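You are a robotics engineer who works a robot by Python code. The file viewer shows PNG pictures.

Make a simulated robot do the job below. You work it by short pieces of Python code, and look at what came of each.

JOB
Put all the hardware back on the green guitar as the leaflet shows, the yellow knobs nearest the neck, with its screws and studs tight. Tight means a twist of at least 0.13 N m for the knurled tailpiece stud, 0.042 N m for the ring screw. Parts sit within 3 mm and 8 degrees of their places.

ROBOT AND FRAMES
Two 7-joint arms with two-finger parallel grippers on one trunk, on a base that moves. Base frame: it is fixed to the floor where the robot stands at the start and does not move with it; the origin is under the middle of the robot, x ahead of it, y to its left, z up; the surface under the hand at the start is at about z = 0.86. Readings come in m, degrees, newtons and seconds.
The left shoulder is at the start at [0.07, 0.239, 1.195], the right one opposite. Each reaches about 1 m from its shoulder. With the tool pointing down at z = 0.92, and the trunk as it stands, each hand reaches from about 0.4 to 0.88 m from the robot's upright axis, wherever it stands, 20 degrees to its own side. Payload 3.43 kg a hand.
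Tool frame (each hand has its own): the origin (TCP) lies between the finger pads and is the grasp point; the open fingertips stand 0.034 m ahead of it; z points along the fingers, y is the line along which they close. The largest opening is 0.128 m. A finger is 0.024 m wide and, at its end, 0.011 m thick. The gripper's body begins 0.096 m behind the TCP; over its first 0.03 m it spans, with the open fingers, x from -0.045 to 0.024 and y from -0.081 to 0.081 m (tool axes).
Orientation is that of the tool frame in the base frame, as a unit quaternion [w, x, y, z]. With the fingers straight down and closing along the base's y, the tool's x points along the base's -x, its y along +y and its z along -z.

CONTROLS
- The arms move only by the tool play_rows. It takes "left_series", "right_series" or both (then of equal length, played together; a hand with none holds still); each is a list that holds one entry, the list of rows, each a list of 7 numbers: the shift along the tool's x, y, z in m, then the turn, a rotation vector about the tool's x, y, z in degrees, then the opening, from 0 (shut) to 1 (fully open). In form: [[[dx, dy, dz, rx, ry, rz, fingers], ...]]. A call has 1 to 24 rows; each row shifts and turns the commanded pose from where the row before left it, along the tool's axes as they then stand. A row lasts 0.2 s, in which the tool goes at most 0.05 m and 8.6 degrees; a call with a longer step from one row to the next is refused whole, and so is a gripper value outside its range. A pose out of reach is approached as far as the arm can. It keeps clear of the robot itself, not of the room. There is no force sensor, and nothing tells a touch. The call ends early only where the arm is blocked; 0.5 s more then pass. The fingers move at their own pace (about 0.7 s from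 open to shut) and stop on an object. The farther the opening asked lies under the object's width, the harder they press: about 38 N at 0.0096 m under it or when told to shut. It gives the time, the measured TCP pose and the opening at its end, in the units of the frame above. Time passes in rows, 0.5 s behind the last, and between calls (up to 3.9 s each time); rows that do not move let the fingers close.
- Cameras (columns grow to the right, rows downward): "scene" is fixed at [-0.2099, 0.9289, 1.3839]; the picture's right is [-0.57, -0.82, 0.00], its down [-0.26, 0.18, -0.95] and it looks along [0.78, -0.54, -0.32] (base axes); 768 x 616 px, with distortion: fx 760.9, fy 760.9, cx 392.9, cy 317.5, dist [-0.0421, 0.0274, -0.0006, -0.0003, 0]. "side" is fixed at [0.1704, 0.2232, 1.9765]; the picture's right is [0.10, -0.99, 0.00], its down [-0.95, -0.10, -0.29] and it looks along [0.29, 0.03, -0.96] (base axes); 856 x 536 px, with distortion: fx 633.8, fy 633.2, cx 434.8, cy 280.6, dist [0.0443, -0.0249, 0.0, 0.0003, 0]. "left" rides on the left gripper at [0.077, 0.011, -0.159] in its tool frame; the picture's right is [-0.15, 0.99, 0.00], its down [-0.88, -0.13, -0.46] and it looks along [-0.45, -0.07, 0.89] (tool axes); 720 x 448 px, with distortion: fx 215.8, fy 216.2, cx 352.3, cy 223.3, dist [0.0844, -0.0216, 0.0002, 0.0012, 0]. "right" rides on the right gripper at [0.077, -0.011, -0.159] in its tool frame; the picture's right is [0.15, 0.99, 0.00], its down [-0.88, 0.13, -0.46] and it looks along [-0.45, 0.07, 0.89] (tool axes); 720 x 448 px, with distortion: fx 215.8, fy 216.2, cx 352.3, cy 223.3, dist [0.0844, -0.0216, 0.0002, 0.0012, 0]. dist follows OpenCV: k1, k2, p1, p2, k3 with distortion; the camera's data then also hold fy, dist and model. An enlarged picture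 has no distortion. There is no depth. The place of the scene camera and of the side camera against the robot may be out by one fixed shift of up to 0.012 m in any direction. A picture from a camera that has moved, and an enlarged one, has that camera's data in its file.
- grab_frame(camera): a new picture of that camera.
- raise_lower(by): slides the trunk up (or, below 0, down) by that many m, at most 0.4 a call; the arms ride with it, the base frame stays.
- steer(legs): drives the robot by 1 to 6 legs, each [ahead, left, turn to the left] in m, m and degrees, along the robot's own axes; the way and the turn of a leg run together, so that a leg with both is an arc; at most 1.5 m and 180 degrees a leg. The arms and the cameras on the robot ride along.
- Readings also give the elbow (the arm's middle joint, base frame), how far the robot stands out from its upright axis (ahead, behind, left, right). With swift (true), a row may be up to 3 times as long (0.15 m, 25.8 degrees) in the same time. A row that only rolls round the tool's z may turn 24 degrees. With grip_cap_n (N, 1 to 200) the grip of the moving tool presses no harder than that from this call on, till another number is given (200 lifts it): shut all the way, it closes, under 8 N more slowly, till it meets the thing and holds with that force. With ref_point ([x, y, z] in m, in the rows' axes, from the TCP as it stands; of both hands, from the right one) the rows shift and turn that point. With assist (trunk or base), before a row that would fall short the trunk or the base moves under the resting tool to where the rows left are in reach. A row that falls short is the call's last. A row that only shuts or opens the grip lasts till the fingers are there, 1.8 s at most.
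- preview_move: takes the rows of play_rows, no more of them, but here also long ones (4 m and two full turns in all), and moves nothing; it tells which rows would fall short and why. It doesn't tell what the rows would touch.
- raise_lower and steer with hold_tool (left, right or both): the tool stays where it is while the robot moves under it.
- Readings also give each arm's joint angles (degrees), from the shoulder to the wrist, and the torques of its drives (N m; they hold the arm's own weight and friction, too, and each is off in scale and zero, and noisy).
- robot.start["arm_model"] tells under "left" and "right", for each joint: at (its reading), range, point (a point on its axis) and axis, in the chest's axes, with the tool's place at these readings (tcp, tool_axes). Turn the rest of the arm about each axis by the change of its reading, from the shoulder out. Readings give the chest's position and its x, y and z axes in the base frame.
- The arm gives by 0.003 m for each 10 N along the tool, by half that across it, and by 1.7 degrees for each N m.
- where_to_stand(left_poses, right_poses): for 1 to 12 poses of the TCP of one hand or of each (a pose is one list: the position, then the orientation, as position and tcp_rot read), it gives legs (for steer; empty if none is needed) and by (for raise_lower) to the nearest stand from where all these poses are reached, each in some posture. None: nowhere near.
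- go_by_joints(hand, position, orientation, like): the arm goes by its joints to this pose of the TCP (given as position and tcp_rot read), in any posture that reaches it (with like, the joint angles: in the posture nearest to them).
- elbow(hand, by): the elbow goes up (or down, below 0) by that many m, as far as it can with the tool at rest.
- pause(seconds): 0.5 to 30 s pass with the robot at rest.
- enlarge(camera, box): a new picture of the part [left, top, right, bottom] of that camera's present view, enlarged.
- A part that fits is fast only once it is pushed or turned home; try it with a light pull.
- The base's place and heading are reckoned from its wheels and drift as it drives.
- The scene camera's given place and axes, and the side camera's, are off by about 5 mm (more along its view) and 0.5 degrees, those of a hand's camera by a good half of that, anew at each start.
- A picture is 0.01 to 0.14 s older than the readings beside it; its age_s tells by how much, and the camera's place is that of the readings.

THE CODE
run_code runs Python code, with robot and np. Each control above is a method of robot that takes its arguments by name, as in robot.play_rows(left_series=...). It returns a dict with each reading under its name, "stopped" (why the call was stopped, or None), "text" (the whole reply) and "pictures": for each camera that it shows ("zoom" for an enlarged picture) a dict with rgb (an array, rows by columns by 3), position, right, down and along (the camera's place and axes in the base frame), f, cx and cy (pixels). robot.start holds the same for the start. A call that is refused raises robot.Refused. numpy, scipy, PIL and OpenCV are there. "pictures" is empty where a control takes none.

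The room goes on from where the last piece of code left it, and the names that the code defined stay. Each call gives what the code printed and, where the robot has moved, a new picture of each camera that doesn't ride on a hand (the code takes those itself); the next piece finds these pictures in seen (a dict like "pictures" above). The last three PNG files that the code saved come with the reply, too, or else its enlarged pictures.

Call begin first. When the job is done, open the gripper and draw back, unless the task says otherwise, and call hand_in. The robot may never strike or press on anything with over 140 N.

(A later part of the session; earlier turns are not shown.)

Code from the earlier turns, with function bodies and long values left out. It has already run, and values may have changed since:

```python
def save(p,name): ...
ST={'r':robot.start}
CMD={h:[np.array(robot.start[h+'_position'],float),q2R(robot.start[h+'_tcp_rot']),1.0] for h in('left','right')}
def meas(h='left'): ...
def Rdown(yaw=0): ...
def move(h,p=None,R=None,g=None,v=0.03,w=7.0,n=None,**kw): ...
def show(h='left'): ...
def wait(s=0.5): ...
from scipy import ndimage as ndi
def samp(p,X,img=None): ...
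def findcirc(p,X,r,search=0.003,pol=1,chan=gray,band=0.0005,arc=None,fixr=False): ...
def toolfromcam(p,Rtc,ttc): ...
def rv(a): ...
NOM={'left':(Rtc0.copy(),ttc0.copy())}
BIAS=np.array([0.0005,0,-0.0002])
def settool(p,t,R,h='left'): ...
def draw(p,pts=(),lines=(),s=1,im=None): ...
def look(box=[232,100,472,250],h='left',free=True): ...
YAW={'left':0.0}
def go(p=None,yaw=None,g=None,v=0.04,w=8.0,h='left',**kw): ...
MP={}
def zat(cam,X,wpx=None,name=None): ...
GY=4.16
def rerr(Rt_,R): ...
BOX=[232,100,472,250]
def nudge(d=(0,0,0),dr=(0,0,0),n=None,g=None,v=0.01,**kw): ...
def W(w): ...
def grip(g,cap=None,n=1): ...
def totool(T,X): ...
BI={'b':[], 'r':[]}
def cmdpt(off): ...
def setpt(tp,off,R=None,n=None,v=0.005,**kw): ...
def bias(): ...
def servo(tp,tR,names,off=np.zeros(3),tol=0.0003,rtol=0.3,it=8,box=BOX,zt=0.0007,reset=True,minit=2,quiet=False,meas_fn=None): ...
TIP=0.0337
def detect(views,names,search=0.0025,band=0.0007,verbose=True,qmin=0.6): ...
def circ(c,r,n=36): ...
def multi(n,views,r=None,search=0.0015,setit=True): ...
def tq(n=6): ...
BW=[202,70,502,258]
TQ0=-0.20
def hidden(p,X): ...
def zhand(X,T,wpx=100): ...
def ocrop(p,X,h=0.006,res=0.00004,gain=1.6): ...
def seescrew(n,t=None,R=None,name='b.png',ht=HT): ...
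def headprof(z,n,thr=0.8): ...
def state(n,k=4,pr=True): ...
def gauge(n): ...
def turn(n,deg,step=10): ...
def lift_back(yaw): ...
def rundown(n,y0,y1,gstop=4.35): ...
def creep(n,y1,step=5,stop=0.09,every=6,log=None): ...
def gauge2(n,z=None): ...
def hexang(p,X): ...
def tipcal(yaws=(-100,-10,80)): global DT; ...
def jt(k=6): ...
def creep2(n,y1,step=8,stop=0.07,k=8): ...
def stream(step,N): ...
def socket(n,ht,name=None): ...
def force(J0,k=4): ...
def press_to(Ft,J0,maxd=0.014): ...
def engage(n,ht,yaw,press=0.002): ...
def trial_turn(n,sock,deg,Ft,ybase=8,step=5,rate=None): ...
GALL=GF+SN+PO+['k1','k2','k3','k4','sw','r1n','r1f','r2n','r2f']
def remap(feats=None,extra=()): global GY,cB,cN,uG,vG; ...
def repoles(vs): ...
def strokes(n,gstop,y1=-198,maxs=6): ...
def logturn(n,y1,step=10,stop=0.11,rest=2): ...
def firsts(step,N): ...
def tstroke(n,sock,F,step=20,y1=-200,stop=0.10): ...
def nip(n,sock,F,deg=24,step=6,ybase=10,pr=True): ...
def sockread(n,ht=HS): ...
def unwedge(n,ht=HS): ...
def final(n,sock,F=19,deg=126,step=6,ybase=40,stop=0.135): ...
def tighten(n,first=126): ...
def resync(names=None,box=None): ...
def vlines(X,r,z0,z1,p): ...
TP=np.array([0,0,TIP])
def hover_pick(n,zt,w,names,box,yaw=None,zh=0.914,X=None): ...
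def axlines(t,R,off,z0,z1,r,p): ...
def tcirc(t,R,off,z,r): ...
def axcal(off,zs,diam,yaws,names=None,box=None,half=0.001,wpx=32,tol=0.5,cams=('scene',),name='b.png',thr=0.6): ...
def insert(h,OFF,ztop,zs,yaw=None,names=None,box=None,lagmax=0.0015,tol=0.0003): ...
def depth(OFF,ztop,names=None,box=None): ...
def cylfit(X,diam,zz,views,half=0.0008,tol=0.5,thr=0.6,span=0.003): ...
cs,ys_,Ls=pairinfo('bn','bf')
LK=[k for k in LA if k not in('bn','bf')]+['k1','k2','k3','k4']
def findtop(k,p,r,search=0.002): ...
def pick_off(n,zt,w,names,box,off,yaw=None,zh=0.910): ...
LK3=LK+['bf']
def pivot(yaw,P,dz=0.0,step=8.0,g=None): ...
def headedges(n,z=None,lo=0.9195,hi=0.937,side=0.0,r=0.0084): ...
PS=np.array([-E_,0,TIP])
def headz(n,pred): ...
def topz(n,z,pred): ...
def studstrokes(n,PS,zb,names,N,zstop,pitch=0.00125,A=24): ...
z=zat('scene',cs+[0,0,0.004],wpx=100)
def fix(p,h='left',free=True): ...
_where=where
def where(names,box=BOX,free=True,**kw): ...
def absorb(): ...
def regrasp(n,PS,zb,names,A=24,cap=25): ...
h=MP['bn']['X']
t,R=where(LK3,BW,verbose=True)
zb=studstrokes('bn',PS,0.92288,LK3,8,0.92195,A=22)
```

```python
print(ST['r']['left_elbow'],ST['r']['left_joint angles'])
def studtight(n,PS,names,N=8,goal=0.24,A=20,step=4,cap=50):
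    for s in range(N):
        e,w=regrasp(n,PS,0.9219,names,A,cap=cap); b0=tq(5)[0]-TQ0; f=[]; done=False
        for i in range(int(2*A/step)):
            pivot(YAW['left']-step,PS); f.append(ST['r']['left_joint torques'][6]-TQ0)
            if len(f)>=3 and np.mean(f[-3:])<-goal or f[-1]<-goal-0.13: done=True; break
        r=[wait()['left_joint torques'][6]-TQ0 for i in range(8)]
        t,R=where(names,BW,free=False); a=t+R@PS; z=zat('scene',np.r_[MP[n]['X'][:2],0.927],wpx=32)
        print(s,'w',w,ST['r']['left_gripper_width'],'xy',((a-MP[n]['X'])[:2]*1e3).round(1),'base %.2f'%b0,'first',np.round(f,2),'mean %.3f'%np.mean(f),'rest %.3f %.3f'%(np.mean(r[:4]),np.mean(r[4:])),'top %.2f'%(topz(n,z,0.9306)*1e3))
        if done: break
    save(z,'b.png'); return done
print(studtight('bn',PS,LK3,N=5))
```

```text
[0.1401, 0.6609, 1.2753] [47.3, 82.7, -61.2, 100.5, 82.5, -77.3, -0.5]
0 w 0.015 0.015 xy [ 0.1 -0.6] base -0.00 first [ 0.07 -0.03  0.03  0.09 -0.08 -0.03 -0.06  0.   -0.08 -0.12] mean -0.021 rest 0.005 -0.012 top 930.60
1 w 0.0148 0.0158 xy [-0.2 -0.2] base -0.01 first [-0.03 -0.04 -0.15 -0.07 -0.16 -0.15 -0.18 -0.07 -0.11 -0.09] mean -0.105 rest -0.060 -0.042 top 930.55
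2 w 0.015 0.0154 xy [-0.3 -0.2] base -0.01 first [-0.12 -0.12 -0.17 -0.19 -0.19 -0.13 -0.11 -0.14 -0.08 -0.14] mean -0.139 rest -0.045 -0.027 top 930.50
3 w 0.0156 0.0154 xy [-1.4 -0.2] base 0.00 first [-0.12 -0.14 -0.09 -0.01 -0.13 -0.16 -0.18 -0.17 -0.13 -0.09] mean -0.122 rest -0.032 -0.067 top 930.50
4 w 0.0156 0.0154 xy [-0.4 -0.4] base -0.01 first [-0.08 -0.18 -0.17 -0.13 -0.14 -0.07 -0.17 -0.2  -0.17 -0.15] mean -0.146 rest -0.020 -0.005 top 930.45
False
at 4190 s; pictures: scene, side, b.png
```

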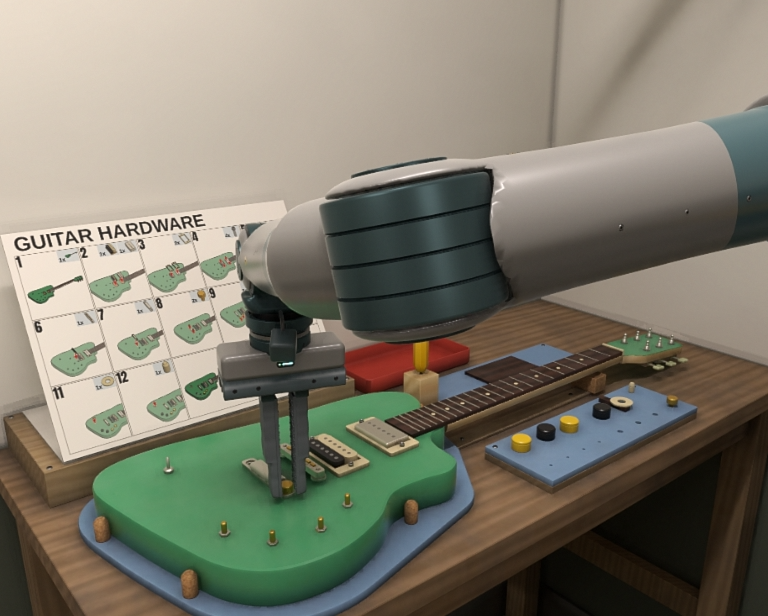

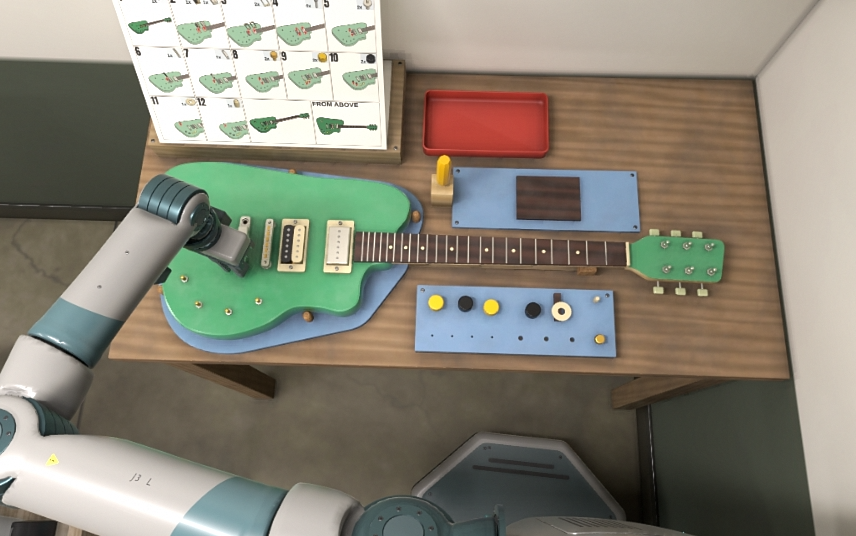

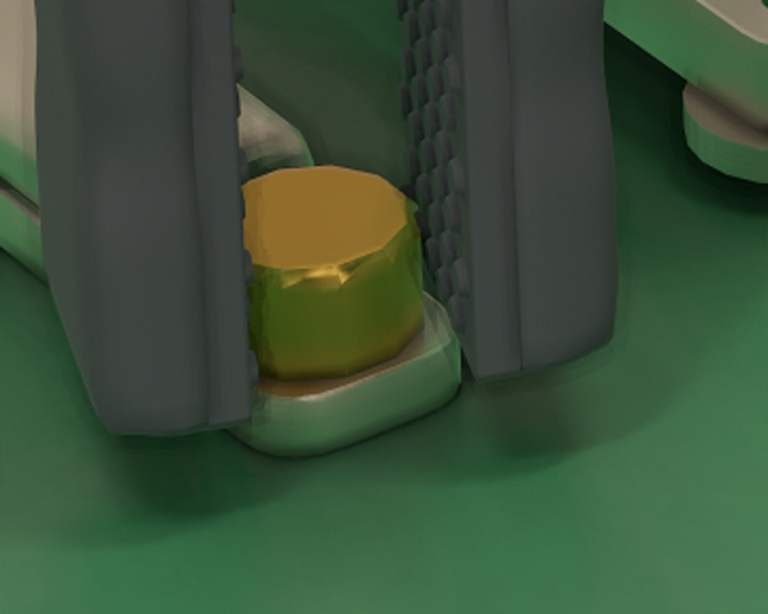

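```python
def polyang(n,zt=0.9305,name=None):
    X=np.r_[MP[n]['X'][:2],zt]; z=zat('scene',X,wpx=24)
    d=findcirc(z,X,0.0071,0.001,pol=0,band=0.0005); c=d['X']
    th=np.radians(np.arange(0,360,1.5)); s=np.linspace(0.0064,0.0077,53); U=np.stack([np.cos(th),np.sin(th),0*th],1)
    v=samp(z,c+U[:,None,:]*s[None,:,None]); g=np.linalg.norm(ndi.gaussian_filter1d(v,3,axis=1,order=1,mode='nearest'),axis=-1)
    k=np.argmax(g,1); w=g[np.arange(len(th)),k]; r=s[k]*1e3; ok=(k>2)&(k<50)&(w>0.5*np.median(w))
    best=[]
    for a in np.arange(0,30,0.5):
        ph=(np.degrees(th[ok])-a)%30-15; m=1/np.cos(np.radians(ph))
        A=np.stack([m,np.cos(th[ok]),np.sin(th[ok]),np.cos(2*th[ok]),np.sin(2*th[ok])],1); x=np.linalg.lstsq(A,r[ok],rcond=None)[0]; e=A@x-r[ok]
        ww=1/(1+(e/0.08)**2); x=np.linalg.lstsq(A*ww[:,None],r[ok]*ww,rcond=None)[0]; e=A@x-r[ok]; best.append((np.log1p((e/0.05)**2).mean(),a))
    if name: save(ocrop(z,c,0.01,0.00004,1.2),name)
    return min(best)[1],round(min(best)[0],2),round(max(best)[0],2)
def shortturn(n,PS,names,deg,step,cap=200,per=1,zb=0.9219):
    e,w=regrasp(n,PS,zb,names,-20+deg,cap=cap); f=[]
    for i in range(int(round(deg/step/per))):
        pivot(YAW['left']-step*per,PS,step=step); f.append(ST['r']['left_joint torques'][6]-TQ0)
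    w2=ST['r']['left_gripper_width']; grip(W(0.024)); a=polyang(n,name='a.png'); print('deg',deg,'step',step,'w',w,w2,np.round(f,2),'mean %.3f'%np.mean(f),'angle',a); return a[0]
grip(W(0.024)); print(polyang('bn',name='b.png'),polyang('bn'))
for k in range(3): shortturn('bn',PS,LK3,12,2)
```

```text
(np.float64(19.0), np.float64(0.4), np.float64(1.94)) (np.float64(19.0), np.float64(0.38), np.float64(1.92))
deg 12 step 2 w 0.0153 0.0152 [-0.15 -0.11 -0.2  -0.17 -0.18 -0.2 ] mean -0.168 angle (np.float64(16.0), np.float64(0.29), np.float64(1.81))
deg 12 step 2 w 0.0149 0.0153 [-0.07 -0.12 -0.14 -0.2  -0.13 -0.19] mean -0.142 angle (np.float64(14.0), np.float64(0.27), np.float64(1.79))
deg 12 step 2 w 0.0148 0.0154 [-0.1  -0.09 -0.15 -0.09 -0.16 -0.19] mean -0.130 angle (np.float64(12.5), np.float64(0.27), np.float64(1.86))
at 4223 s; pictures: scene, side, b.png, a.png
```

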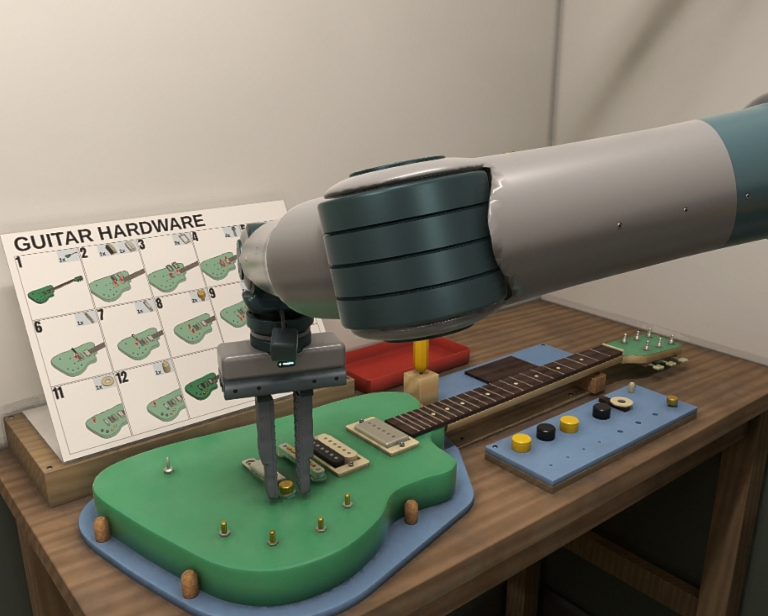

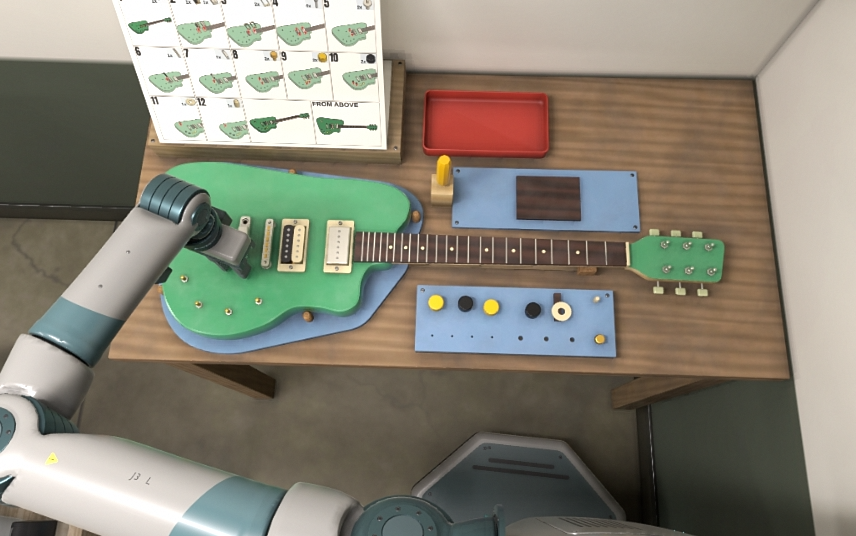

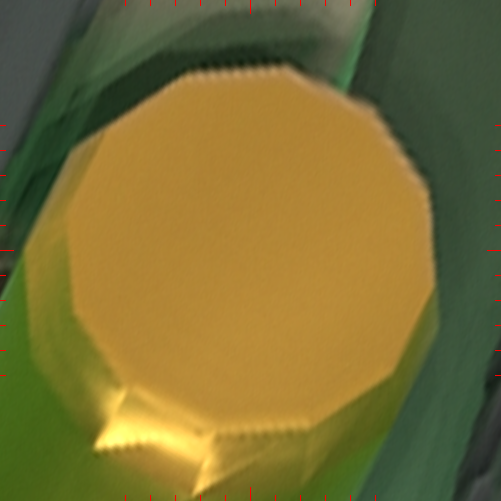

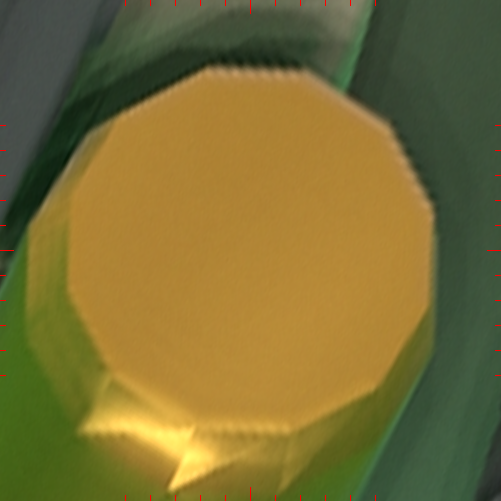

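```python
PS2=np.array([-0.0055,0,TIP]); a0=12.5
for k in range(5):
    a=shortturn('bn',PS if k<2 else PS2,LK3,24 if k<2 else 0,8,zb=0.9206) if k<2 else None
    if a is None:
        e,w=regrasp('bn',PS2,0.9206,LK3,12,cap=200); f=[]
        for i in range(3): pivot(YAW['left']-8,PS2); f.append(ST['r']['left_joint torques'][6]-TQ0)
        grip(W(0.024)); pivot(GY-16,PS2); a=polyang('bn')[0]; print('centred',w,np.round(f,2),a)
    print('moved',(a0-a+5)%30-5); a0=a
```

```text
deg 24 step 8 w 0.0155 0.0156 [-0.14 -0.17 -0.19] mean -0.167 angle (np.float64(11.0), np.float64(0.31), np.float64(1.88))
moved 1.5
deg 24 step 8 w 0.0154 0.0153 [-0.28 -0.12 -0.18] mean -0.193 angle (np.float64(10.0), np.float64(0.26), np.float64(1.93))
moved 1.0
centred 0.0153 [-0.04 -0.19 -0.1 ] 8.5
moved 1.5
centred 0.0148 [-0.12 -0.16 -0.09] 7.0
moved 1.5
centred 0.0151 [-0.05 -0.16 -0.09] 6.0
moved 1.0
at 4283 s; pictures: scene, side, a.png
```

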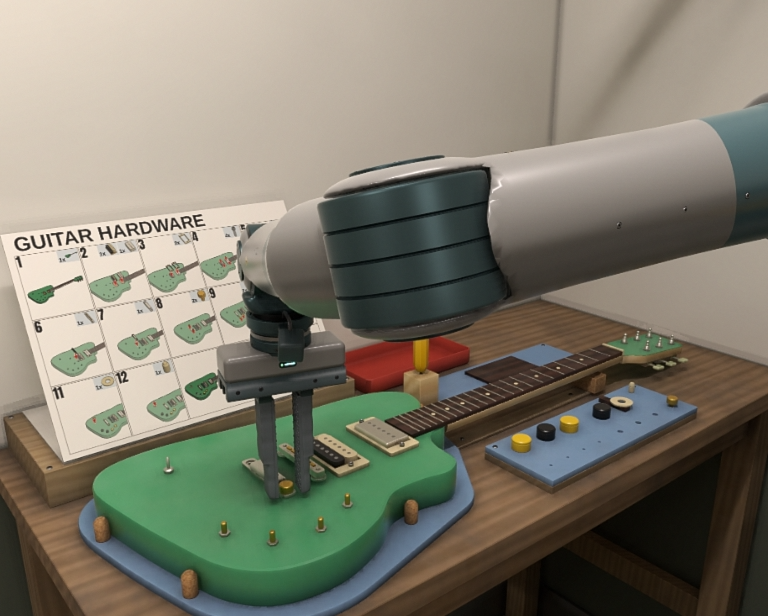

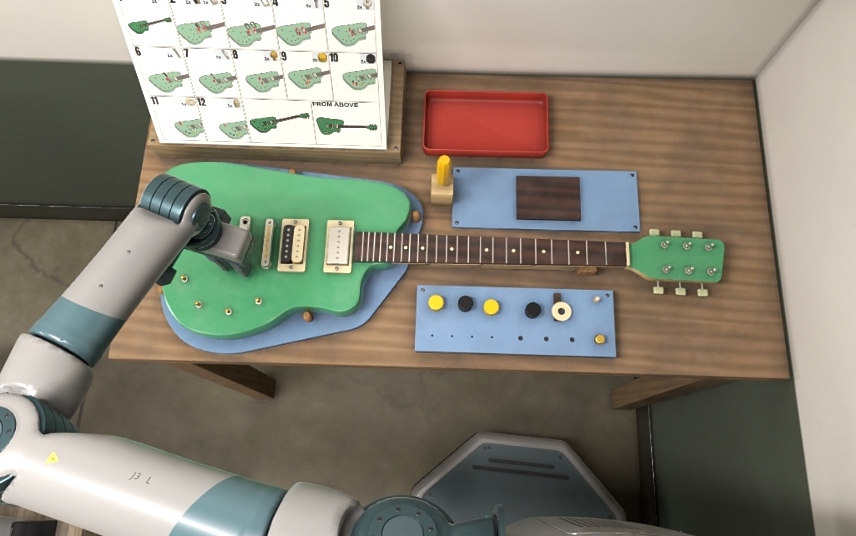

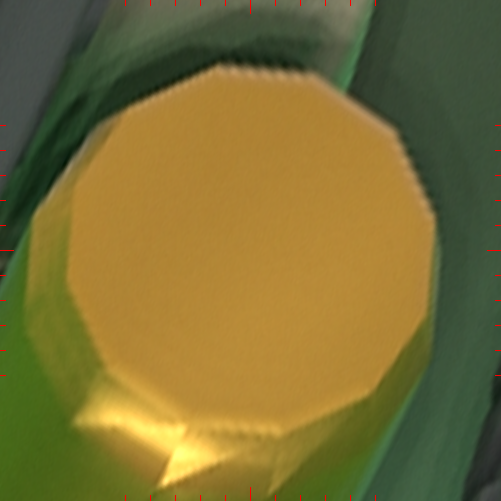

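```python
def slowstrokes(n,PS,names,N,a0,A=20,step=2.5):
    for k in range(N):
        e,w=regrasp(n,PS,0.9208,names,A,cap=200); f=[]
        for i in range(int(2*A/step)): pivot(YAW['left']-step,PS); f.append(ST['r']['left_joint torques'][6]-TQ0)
        grip(W(0.024)); a=polyang(n); f=np.array(f); sm=np.convolve(f,np.ones(4)/4,'valid')
        print(k,'w',w,'mean %.3f peak(4) %.3f'%(f.mean(),sm.min()),'angle',a,'moved',(a0-a[0]+3)%30-3); a0=a[0]
    return a0
a0=slowstrokes('bn',PS,LK3,5,a0)
```

```text
0 w 0.0153 mean -0.171 peak(4) -0.212 angle (np.float64(29.5), np.float64(0.49), np.float64(1.91)) moved 6.5
1 w 0.0152 mean -0.166 peak(4) -0.225 angle (np.float64(24.5), np.float64(0.49), np.float64(1.88)) moved 5.0
2 w 0.0153 mean -0.154 peak(4) -0.205 angle (np.float64(20.0), np.float64(0.35), np.float64(1.91)) moved 4.5
3 w 0.0152 mean -0.142 peak(4) -0.220 angle (np.float64(17.5), np.float64(0.34), np.float64(1.85)) moved 2.5
4 w 0.0154 mean -0.152 peak(4) -0.210 angle (np.float64(14.0), np.float64(0.33), np.float64(1.79)) moved 3.5
at 4372 s; pictures: scene, side, 8124_zoom.png, 8128_zoom.png, 8149_zoom.png
```

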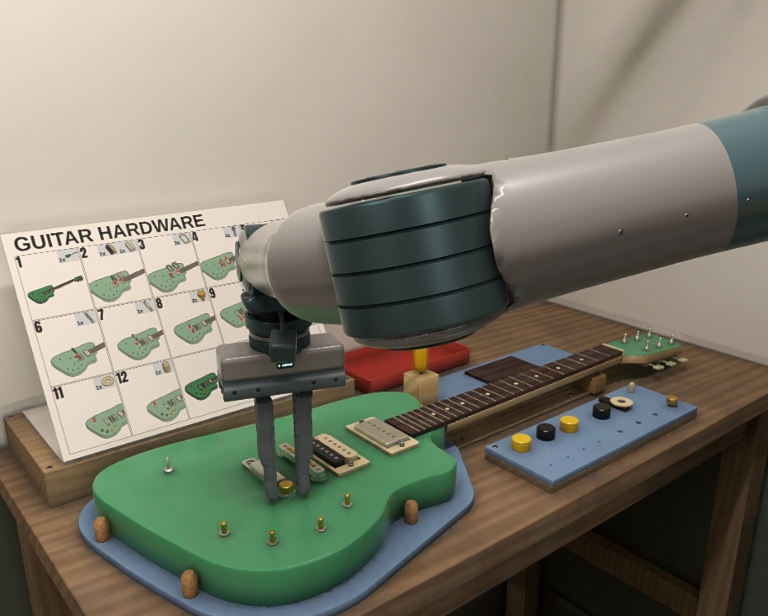

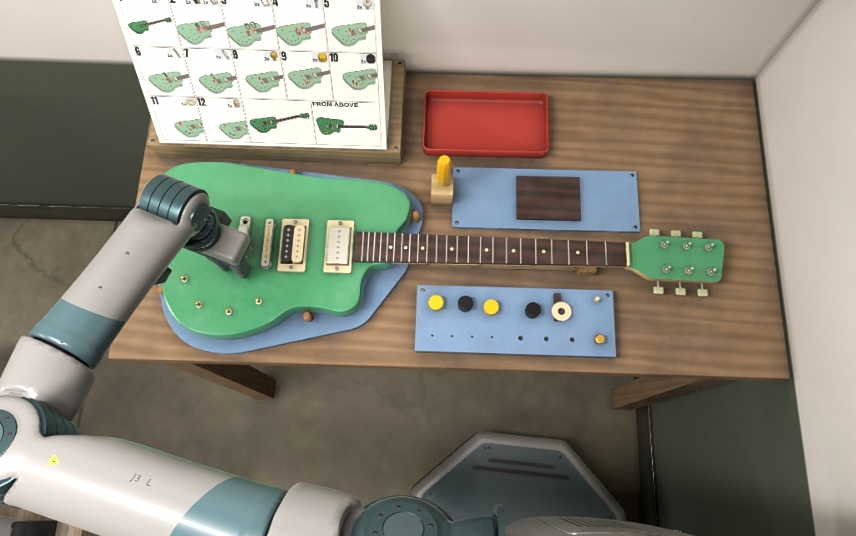

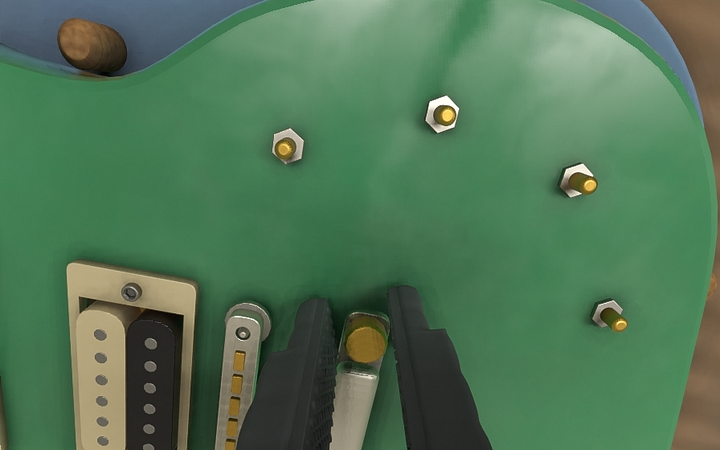

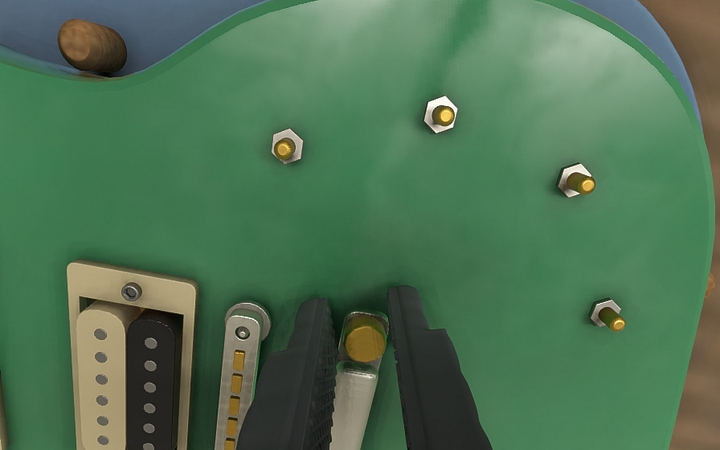

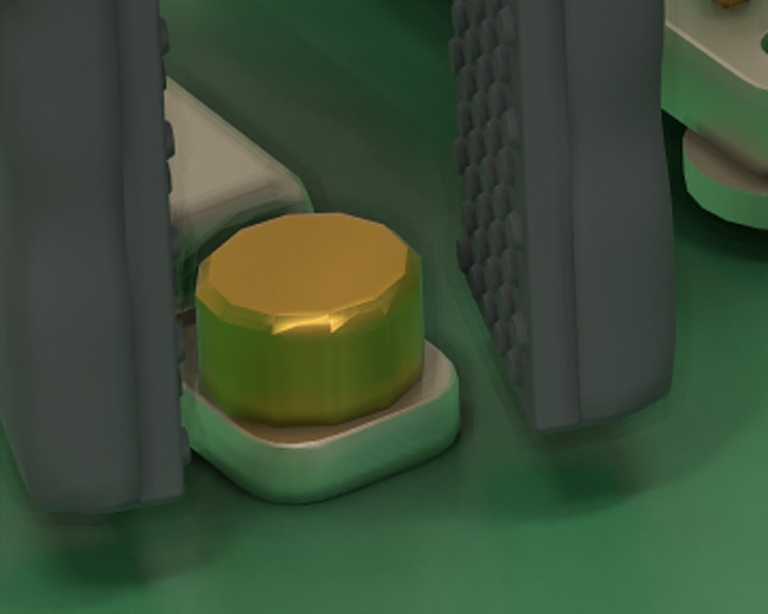

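```python
pivot(GY,PS); nudge([0,0,0.015],v=0.005); go(np.r_[CMD['left'][0][:2],1.04]); resync(); move('left',R=Rdown(YAW['left']))
go([0.42,0.0,1.04],GY-90,g=W(0.03)); wait(); show(); print(ST['r']['left_elbow'])
GF=['bf','d1','d2','d3','Zc0','Zc3','Zc5','Zb0','Zb3','Zb5','k1','k2','k3','k4']
vs=remap(extra=[zat('side',[0.42,0.62,0.92]),zat('scene',[0.42,0.62,0.92])])
MP['ht1']=dict(X=np.array([0.4097,0.0031,0.8803]),r=0.0042)
go([0.413,-0.04,0.96],v=0.03); wait(); T=where(['K2','W','hp1','hp2'],BW,verbose=True)
multi('ht1',[zat('scene',[0.408,0.0,0.885],wpx=60),zat('side',[0.408,0.0,0.885],wpx=60),ST['p']])
LN6=['K2','W','hp1','hp2','ht1']; T=where(LN6,BW); q=zhand(MP['T2']['X'],T,wpx=60); MP['T2']['X']=findtop('T2',q,0.0084)
t,R=pick_off('T2',0.8895,0.024,LN6,BW,[0.005,0]); o=totool((t,R),np.r_[MP['T2']['X'][:2],0.895]); print('head top in tool',o*1e3,ST['p']['used'])
print(grip(0,cap=35))
for k in range(2): nudge([0,0,0.008],v=0.004)
nudge([0,0,0.012]); wait(); t,R=where(LN6,BW); o[1]=0
z=zat('scene',t+R@[0,0,TIP+0.008],wpx=32)
save(np.hstack([draw(z,lines=axlines(t,R,o,o[2]+0.012,o[2]+0.023,0.0037,z)+[tcirc(t,R,o,o[2]+0.009,0.0085)]),z['rgb']]),'b.png')
```

```text
resync [-0.3  1.5 -0.3] [-0.09  0.09 -0.05]
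left t 4384.8 pos [ 0.4208 -0.0018  1.041 ] err mm [ 0.8 -1.8  1. ] rot err [0.16 0.01 0.14] w 0.0306 J [78.1, 15.8, -83.3, 124.1, 82.2, -99.4, 21.3]
[0.4824, 0.3265, 1.2316]
guitar shift mm, mrad [ 0.01  0.13 -0.7 ] n 16 ['Zb0', 'Zb3', 'Zb5', 'Zc0', 'Zc3', 'Zc5', 'bf', 'd1', 'd2', 'd3'] res 1.85
0  W:[-1.4 -0.3]q1.00 hp2:[-1.6 -0.1]q1.00
ht1 [0.4096 0.0032 0.8802] moved [-0.06  0.13 -0.11] res [0.05 0.06 0.06]
T2 [-0.06  0.23  0.  ] 0.87
  servo 3 e [-0.98 -0.9   0.19] rot [-0.15 -0.05 -0.19] b [ 1.4  -1.13 -0.08] 3 0.07
  servo 2 e [ 0.13 -0.32  0.21] rot [ 0.09  0.28 -0.21] b [ 0.69 -1.29 -0.4 ] 3 0.11
head top in tool [ 4.6612  0.1366 27.988 ] ['W', 'hp2', 'ht1']
0.0149
at 4401 s; pictures: scene, side, b.png
```

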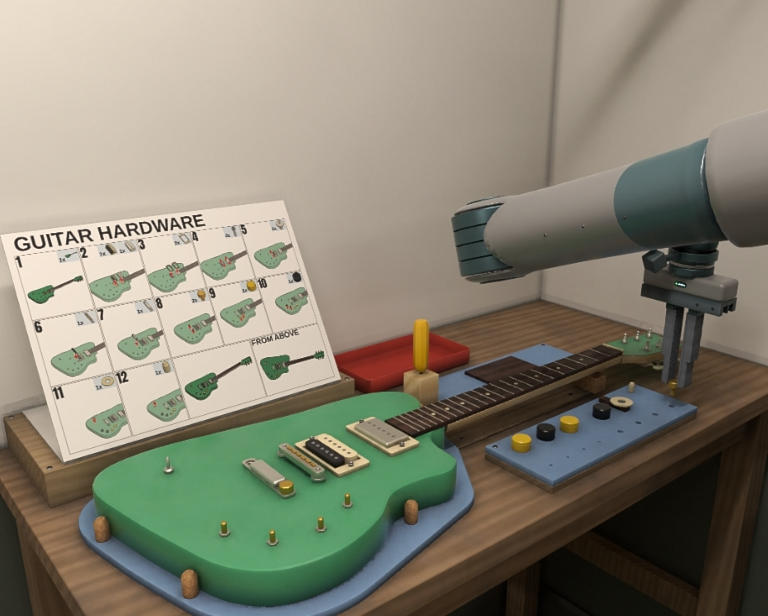

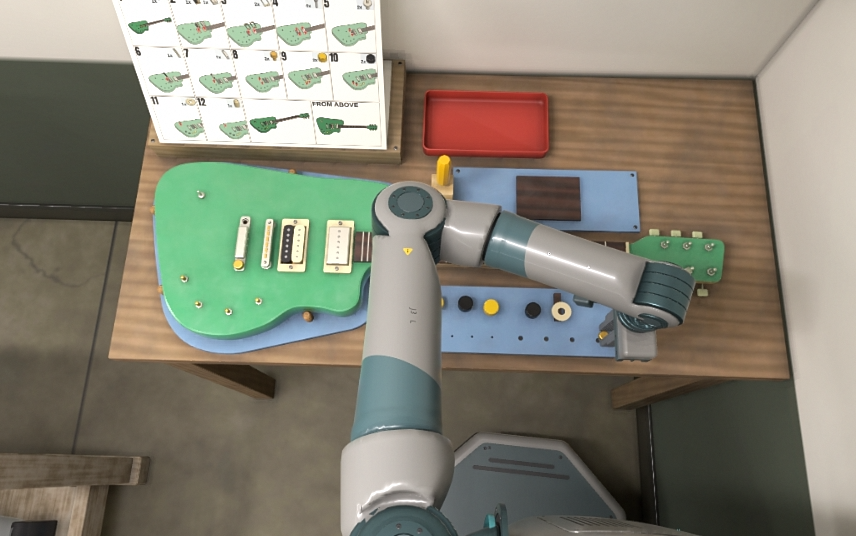

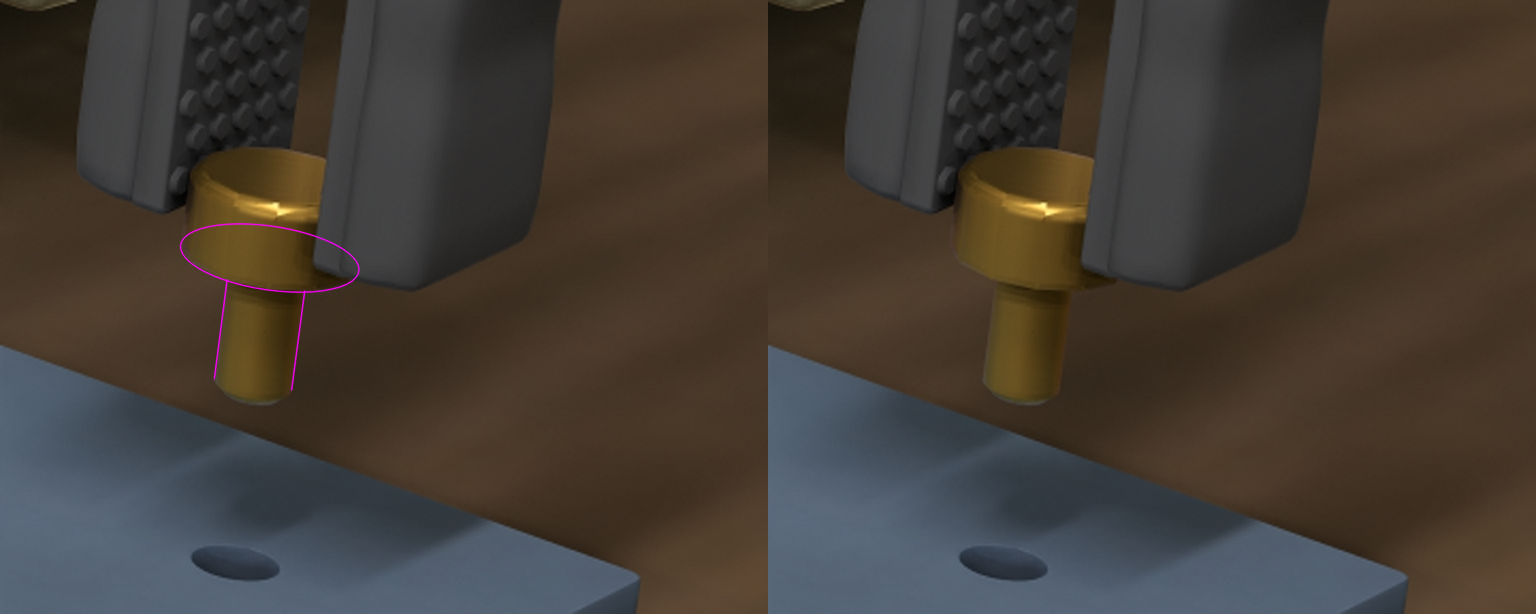

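```python
OFF=np.array([0.00466,0,0.0512]); h=MP['bf']['X']
go(np.r_[CMD['left'][0][:2],1.04]); print(ST['r']['left_elbow'])
ST['r']=robot.elbow(hand='left',by=0.10); print(ST['r']['stopped'],ST['r']['left_elbow']); show()
go([0.50,0.45,1.04]); go([h[0],h[1],1.04]); go([h[0],h[1],1.0],v=0.02); wait(); resync(); move('left',R=Rdown(YAW['left'])); print(ST['r']['left_elbow'])
MP['Tn']=dict(X=np.r_[MP['bn']['X'][:2],0.9292],r=0.0084,far=True); GALL.append('Tn')
LK4=LK+['Tn']
t,R=where(LK4,BW,verbose=True)
c=axcal(OFF,(0.045,0.049),0.0074,(GY-170,GY-90,GY+90,GY),names=LK4)
```

```text
[0.4892, 0.2784, 1.2298]
None [0.4969, 0.276, 1.32]
left t 4403.9 pos [ 0.4146 -0.0481  1.0396] err mm [ 2.0753 -2.825  -0.4   ] rot err [-0.11 -0.17  0.3 ] w 0.0149 J [90.9, 9.4, -97.4, 120.3, 86.6, -83.3, 25.4]
resync [ 1.8 -2.8  0.4] [-0.11 -0.17  0.3 ]
[0.2237, 0.6409, 1.3109]
0  Zb0:[-0.7  0.1]q0.99 k1:[-0.5  0.3]q0.62 Tn:[0.2 0.7]q0.57
   -166 scene 0.045 [20.4  0.2  7.2] 11
   -166 scene 0.049 [20.91  0.23  7.25] 11
   -86 scene 0.045 [45.   -0.17  7.25] 2
   -86 scene 0.049 [37.8  -0.17  7.25] 2
   94 scene 0.045 [24.85 -0.45  7.2 ] 9
   94 scene 0.049 [37.76 -0.42  7.25] 9
   4 scene 0.045 [21.73 -0.15  7.2 ] 8
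   4 scene 0.049 [20.5  -0.15  7.2 ] 8
z 0.045 xy [ 4.86 -0.08] res [-0.02  0.31  0.31 -0.01]
z 0.049 xy [ 4.85 -0.1 ] res [-0.03  0.3   0.3  -0.03]
at 4426 s; pictures: scene, side, b.png
```

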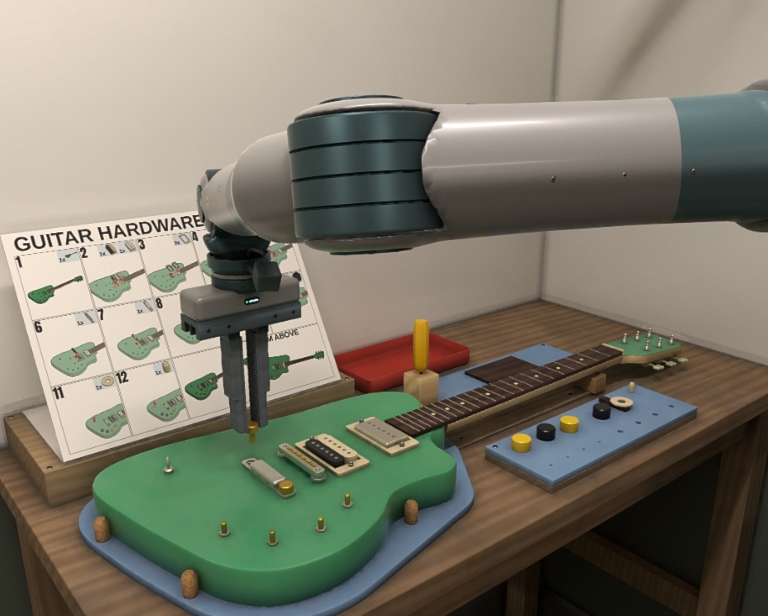

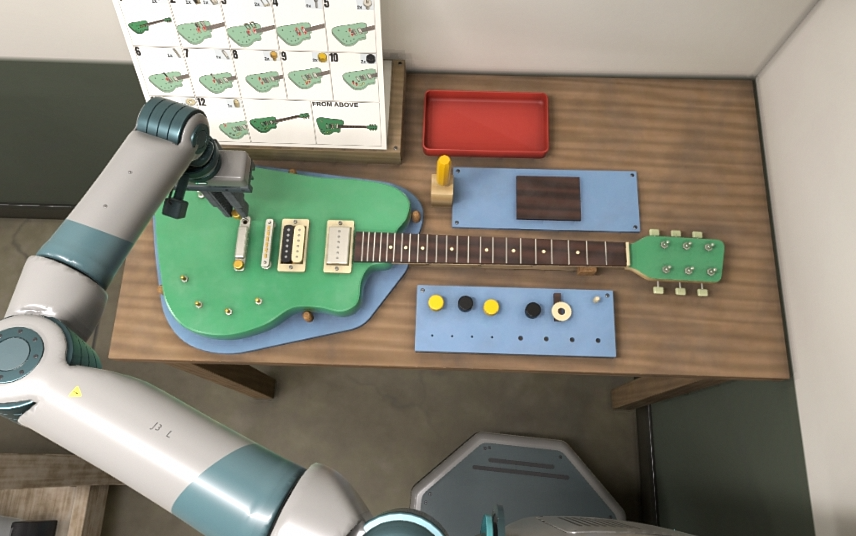

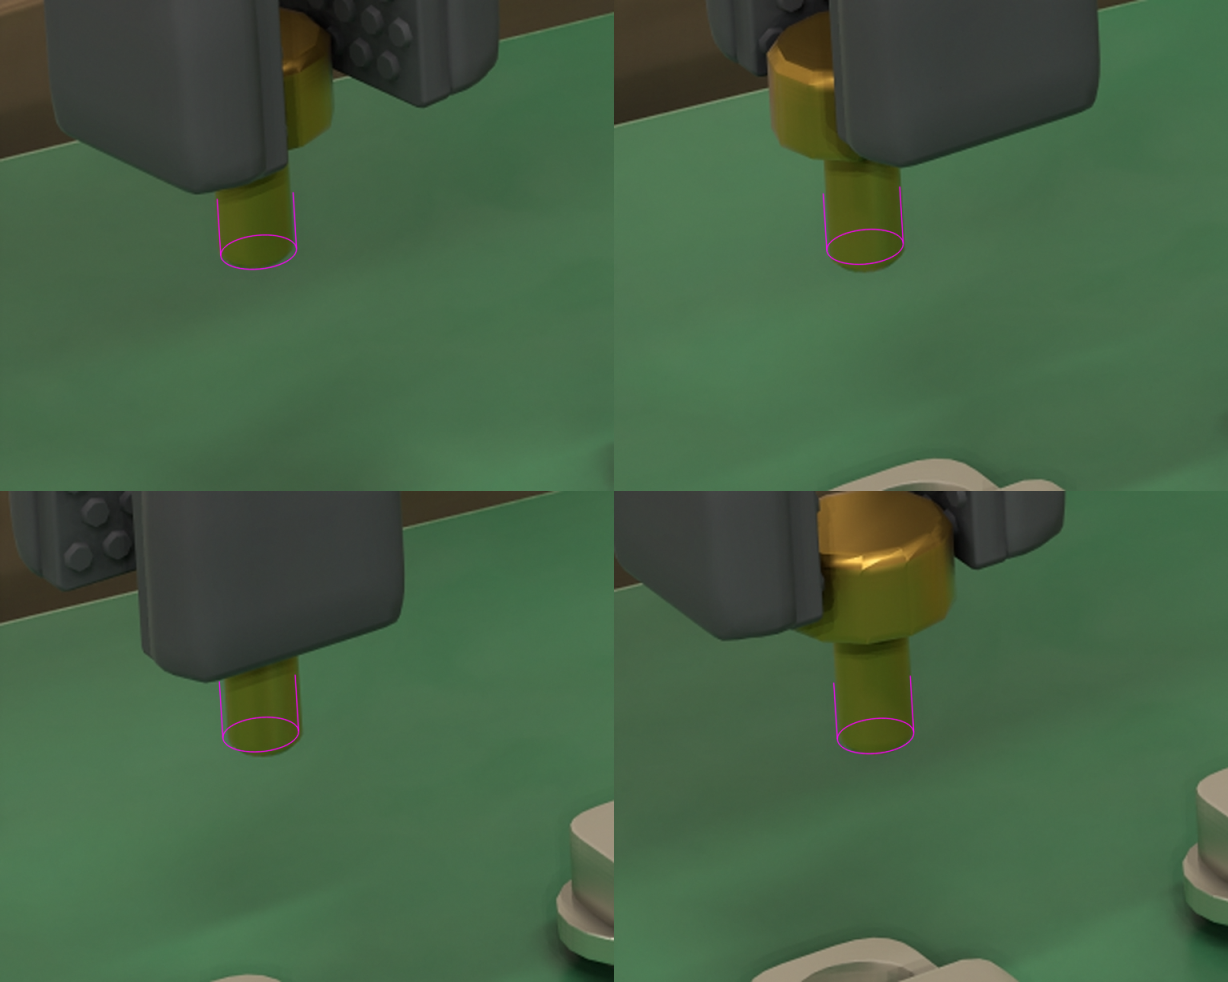

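```python
OFF=np.array([0.00485,-0.0001,0.0513])
t,R,ok=insert(h,OFF,0.9196,(0.002,0.004,0.006,0.008,0.010,0.012),yaw=GY,names=LK)
a=t+R@OFF; d=(0.9196-a[2])*1e3; print('depth',d,'head top',a[2]+0.023,'fingertip',(t+R@TP)[2])
if d>6.5:
    nudge([0,0,0.001],n=1); pivot(GY-16,OFF,dz=0.00005); wait(); depth(OFF,0.9196,LK); grip(W(0.022),cap=25); absorb()
    PF=np.array([0.007,0,TIP])
    servo([h[0],h[1],0.9295],Rdown(GY-16),LK,PF,box=BW,minit=2,it=4,tol=0.0005,quiet=True); absorb()
    zb=studstrokes('bf',PF,0.9262,LK,3,0.9222,A=23)
save(look([302,160,402,222]),'a.png')
```

```text
servo 3 e [0.71 0.16 0.37] rot [0.1  0.15 0.09] b [-1.8   1.08  0.7 ] 8 0.28
  servo 1 e [ 0.06 -0.17  0.36] rot [0.05 0.09 0.15] b [-1.33  1.36  0.61] 8 0.29
  servo 3 e [ 0.24 -0.08 -0.23] rot [0.05 0.09 0.14] b [-1.45  1.29  1.03] 8 0.33
  z cmd 0.9176 act 0.9184 dev [0.26 0.22 0.8 ] tilt [-0.29 -0.3  -0.1 ] w 0.015 8
  z cmd 0.9156 act 0.9158 dev [ 0.11 -0.32  0.24] tilt [-0.19 -0.2  -0.11] w 0.015 8
  z cmd 0.9136 act 0.9143 dev [ 0.78 -0.16  0.72] tilt [-0.14 -0.2  -0.22] w 0.015 8
  z cmd 0.9116 act 0.9123 dev [ 0.3  -0.52  0.7 ] tilt [-0.17 -0.22 -0.26] w 0.0149 8
  z cmd 0.9096 act 0.9123 dev [ 0.31 -0.5   2.74] tilt [-0.18 -0.26 -0.26] w 0.0149 8
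  contact
depth 7.258618329751831 head top 0.9353413816702482 fingertip 0.9299548143140755
  depth 7.26 lag 1.8 w 0.0149
  servo 1 e [ 0.04 -0.33 -0.28] rot [-0.08  0.23 -0.2 ] b [ 0.21 -0.31  0.37] 8 0.25
0 e [0.4 0.2 0.2] w 0.0155 xy [-0.3  0.1] tq -0.05 -0.05 bottom 925.69 top 935.35
1 e [ 0.4  0.6 -0.3] w 0.0153 xy [-0.6  0. ] tq -0.05 0.02 bottom 925.73 top 935.19
2 e [-0.1 -0.2  0.4] w 0.0151 xy [ 0.  -0.2] tq -0.05 0.01 bottom 925.62 top 935.03
at 4477 s; pictures: scene, side, b.png, a.png
```

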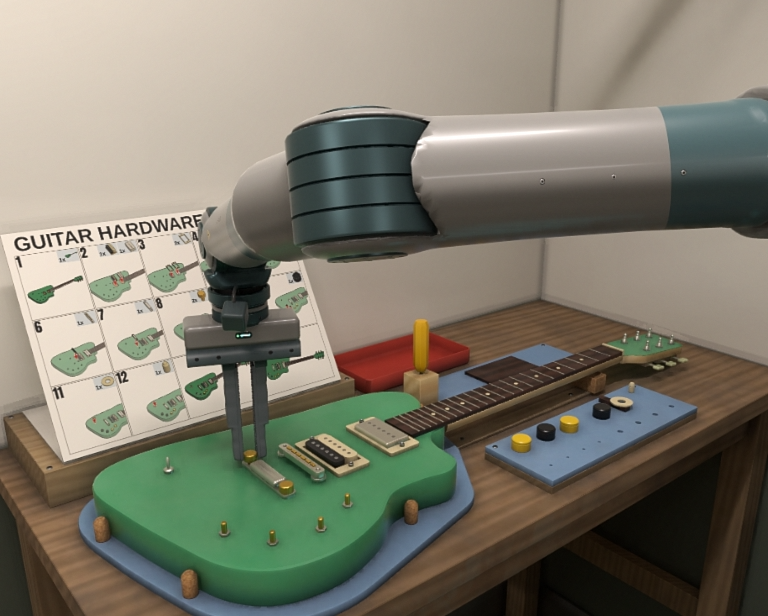

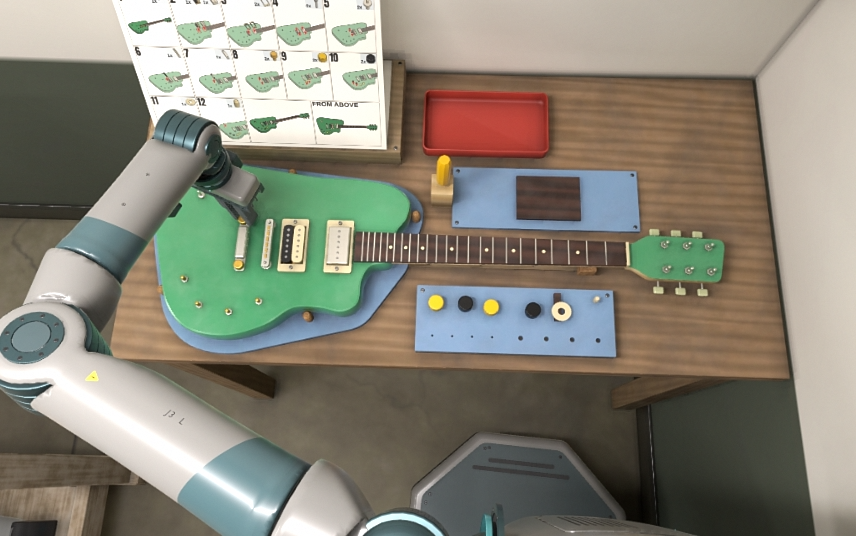

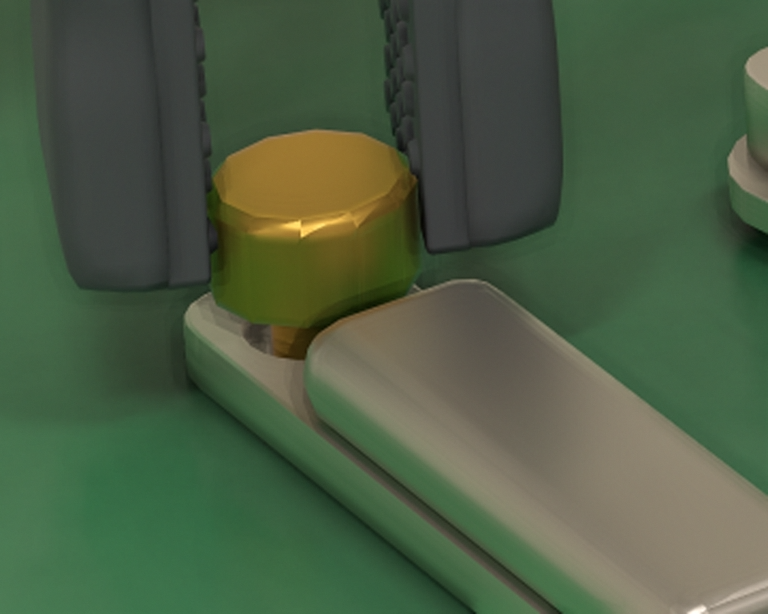

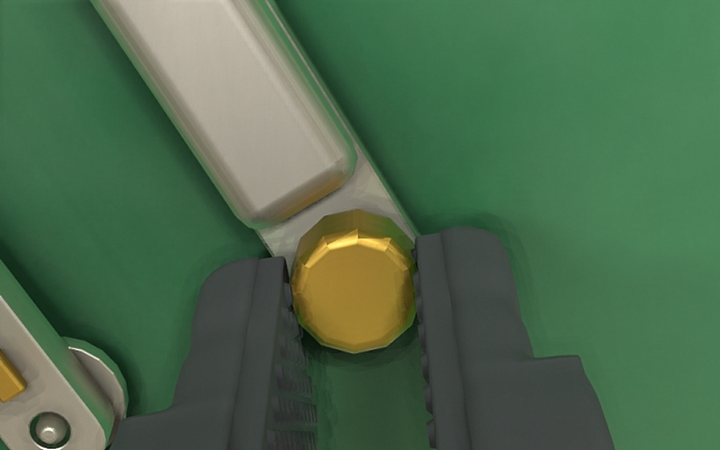

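```python
def studstrokes(n,PS,zb,names,N,zstop,pitch=0.00125,A=23):
    for s in range(N):
        e,w=regrasp(n,PS,zb,names,A)
        pivot(YAW['left']-2*A,PS,dz=pitch*2*A/360); m0=ST['r']['left_joint torques'][6]-TQ0; m=tq(3)[0]-TQ0
        t,R=where(names,BW,free=False); a=t+R@PS; z=zat('scene',np.r_[MP[n]['X'][:2],0.927],wpx=32)
        pred=zb+0.009-pitch*2*A/360; zt=topz(n,z,pred)
        print(s,'e',(e*1e3).round(1),'w',w,'xy',((a-MP[n]['X'])[:2]*1e3).round(1),'tq %.2f %.2f'%(m0,m),'top %.2f'%(zt*1e3),len(ST['p']['used']))
        zb=(zt if abs(zt-pred)<0.0004 else pred)-0.009
        if zb<zstop or m<-0.12: break
    save(z,'b.png'); print(ST['r']['left_elbow']); return zb
zb=studstrokes('bf',PF,0.92603,LK,13,0.9218)
```

```text
0 e [0.2 0.2 0.4] w 0.0153 xy [-0.3 -0. ] tq -0.08 -0.02 top 934.87 8
1 e [-0.   0.5  0.1] w 0.0153 xy [-0.2 -0.1] tq -0.03 -0.02 top 934.71 8
2 e [ 0.4  0.7 -0. ] w 0.0155 xy [-0.4  0.1] tq -0.05 0.03 top 934.55 8
3 e [ 0.7  0.2 -0.2] w 0.0155 xy [-0.7  0.1] tq -0.10 -0.00 top 934.39 8
4 e [ 0.1 -0.2 -0.1] w 0.0155 xy [-0.  -0.1] tq -0.03 -0.05 top 934.23 8
5 e [0.4 0.1 0.3] w 0.0156 xy [-0.3 -0.1] tq -0.10 -0.03 top 934.02 8
6 e [ 0.1 -0.4  0. ] w 0.0153 xy [ 0.  -0.1] tq -0.01 -0.03 top 933.91 8
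7 e [ 0.3 -0.4 -0.3] w 0.0153 xy [-0.4 -0.1] tq -0.02 -0.02 top 933.70 8
8 e [-0.3 -0.1 -0.4] w 0.0153 xy [ 0.2 -0.2] tq -0.05 -0.03 top 933.59 8
9 e [ 0.1  0.3 -0.2] w 0.0153 xy [-0.2 -0.1] tq -0.03 -0.00 top 933.38 8
10 e [-0.4 -0.5  0.1] w 0.0155 xy [ 0.6 -0.4] tq -0.08 -0.07 top 933.27 8
11 e [ 0.8 -0.1  0.1] w 0.0156 xy [-0.3  0.1] tq 0.03 0.01 top 933.06 8
12 e [ 0.3 -0.2 -0.7] w 0.0157 xy [-0.3 -0. ] tq -0.03 -0.02 top 932.90 8
[0.2346, 0.6378, 1.2959]
at 4607 s; pictures: scene, side, b.png
```

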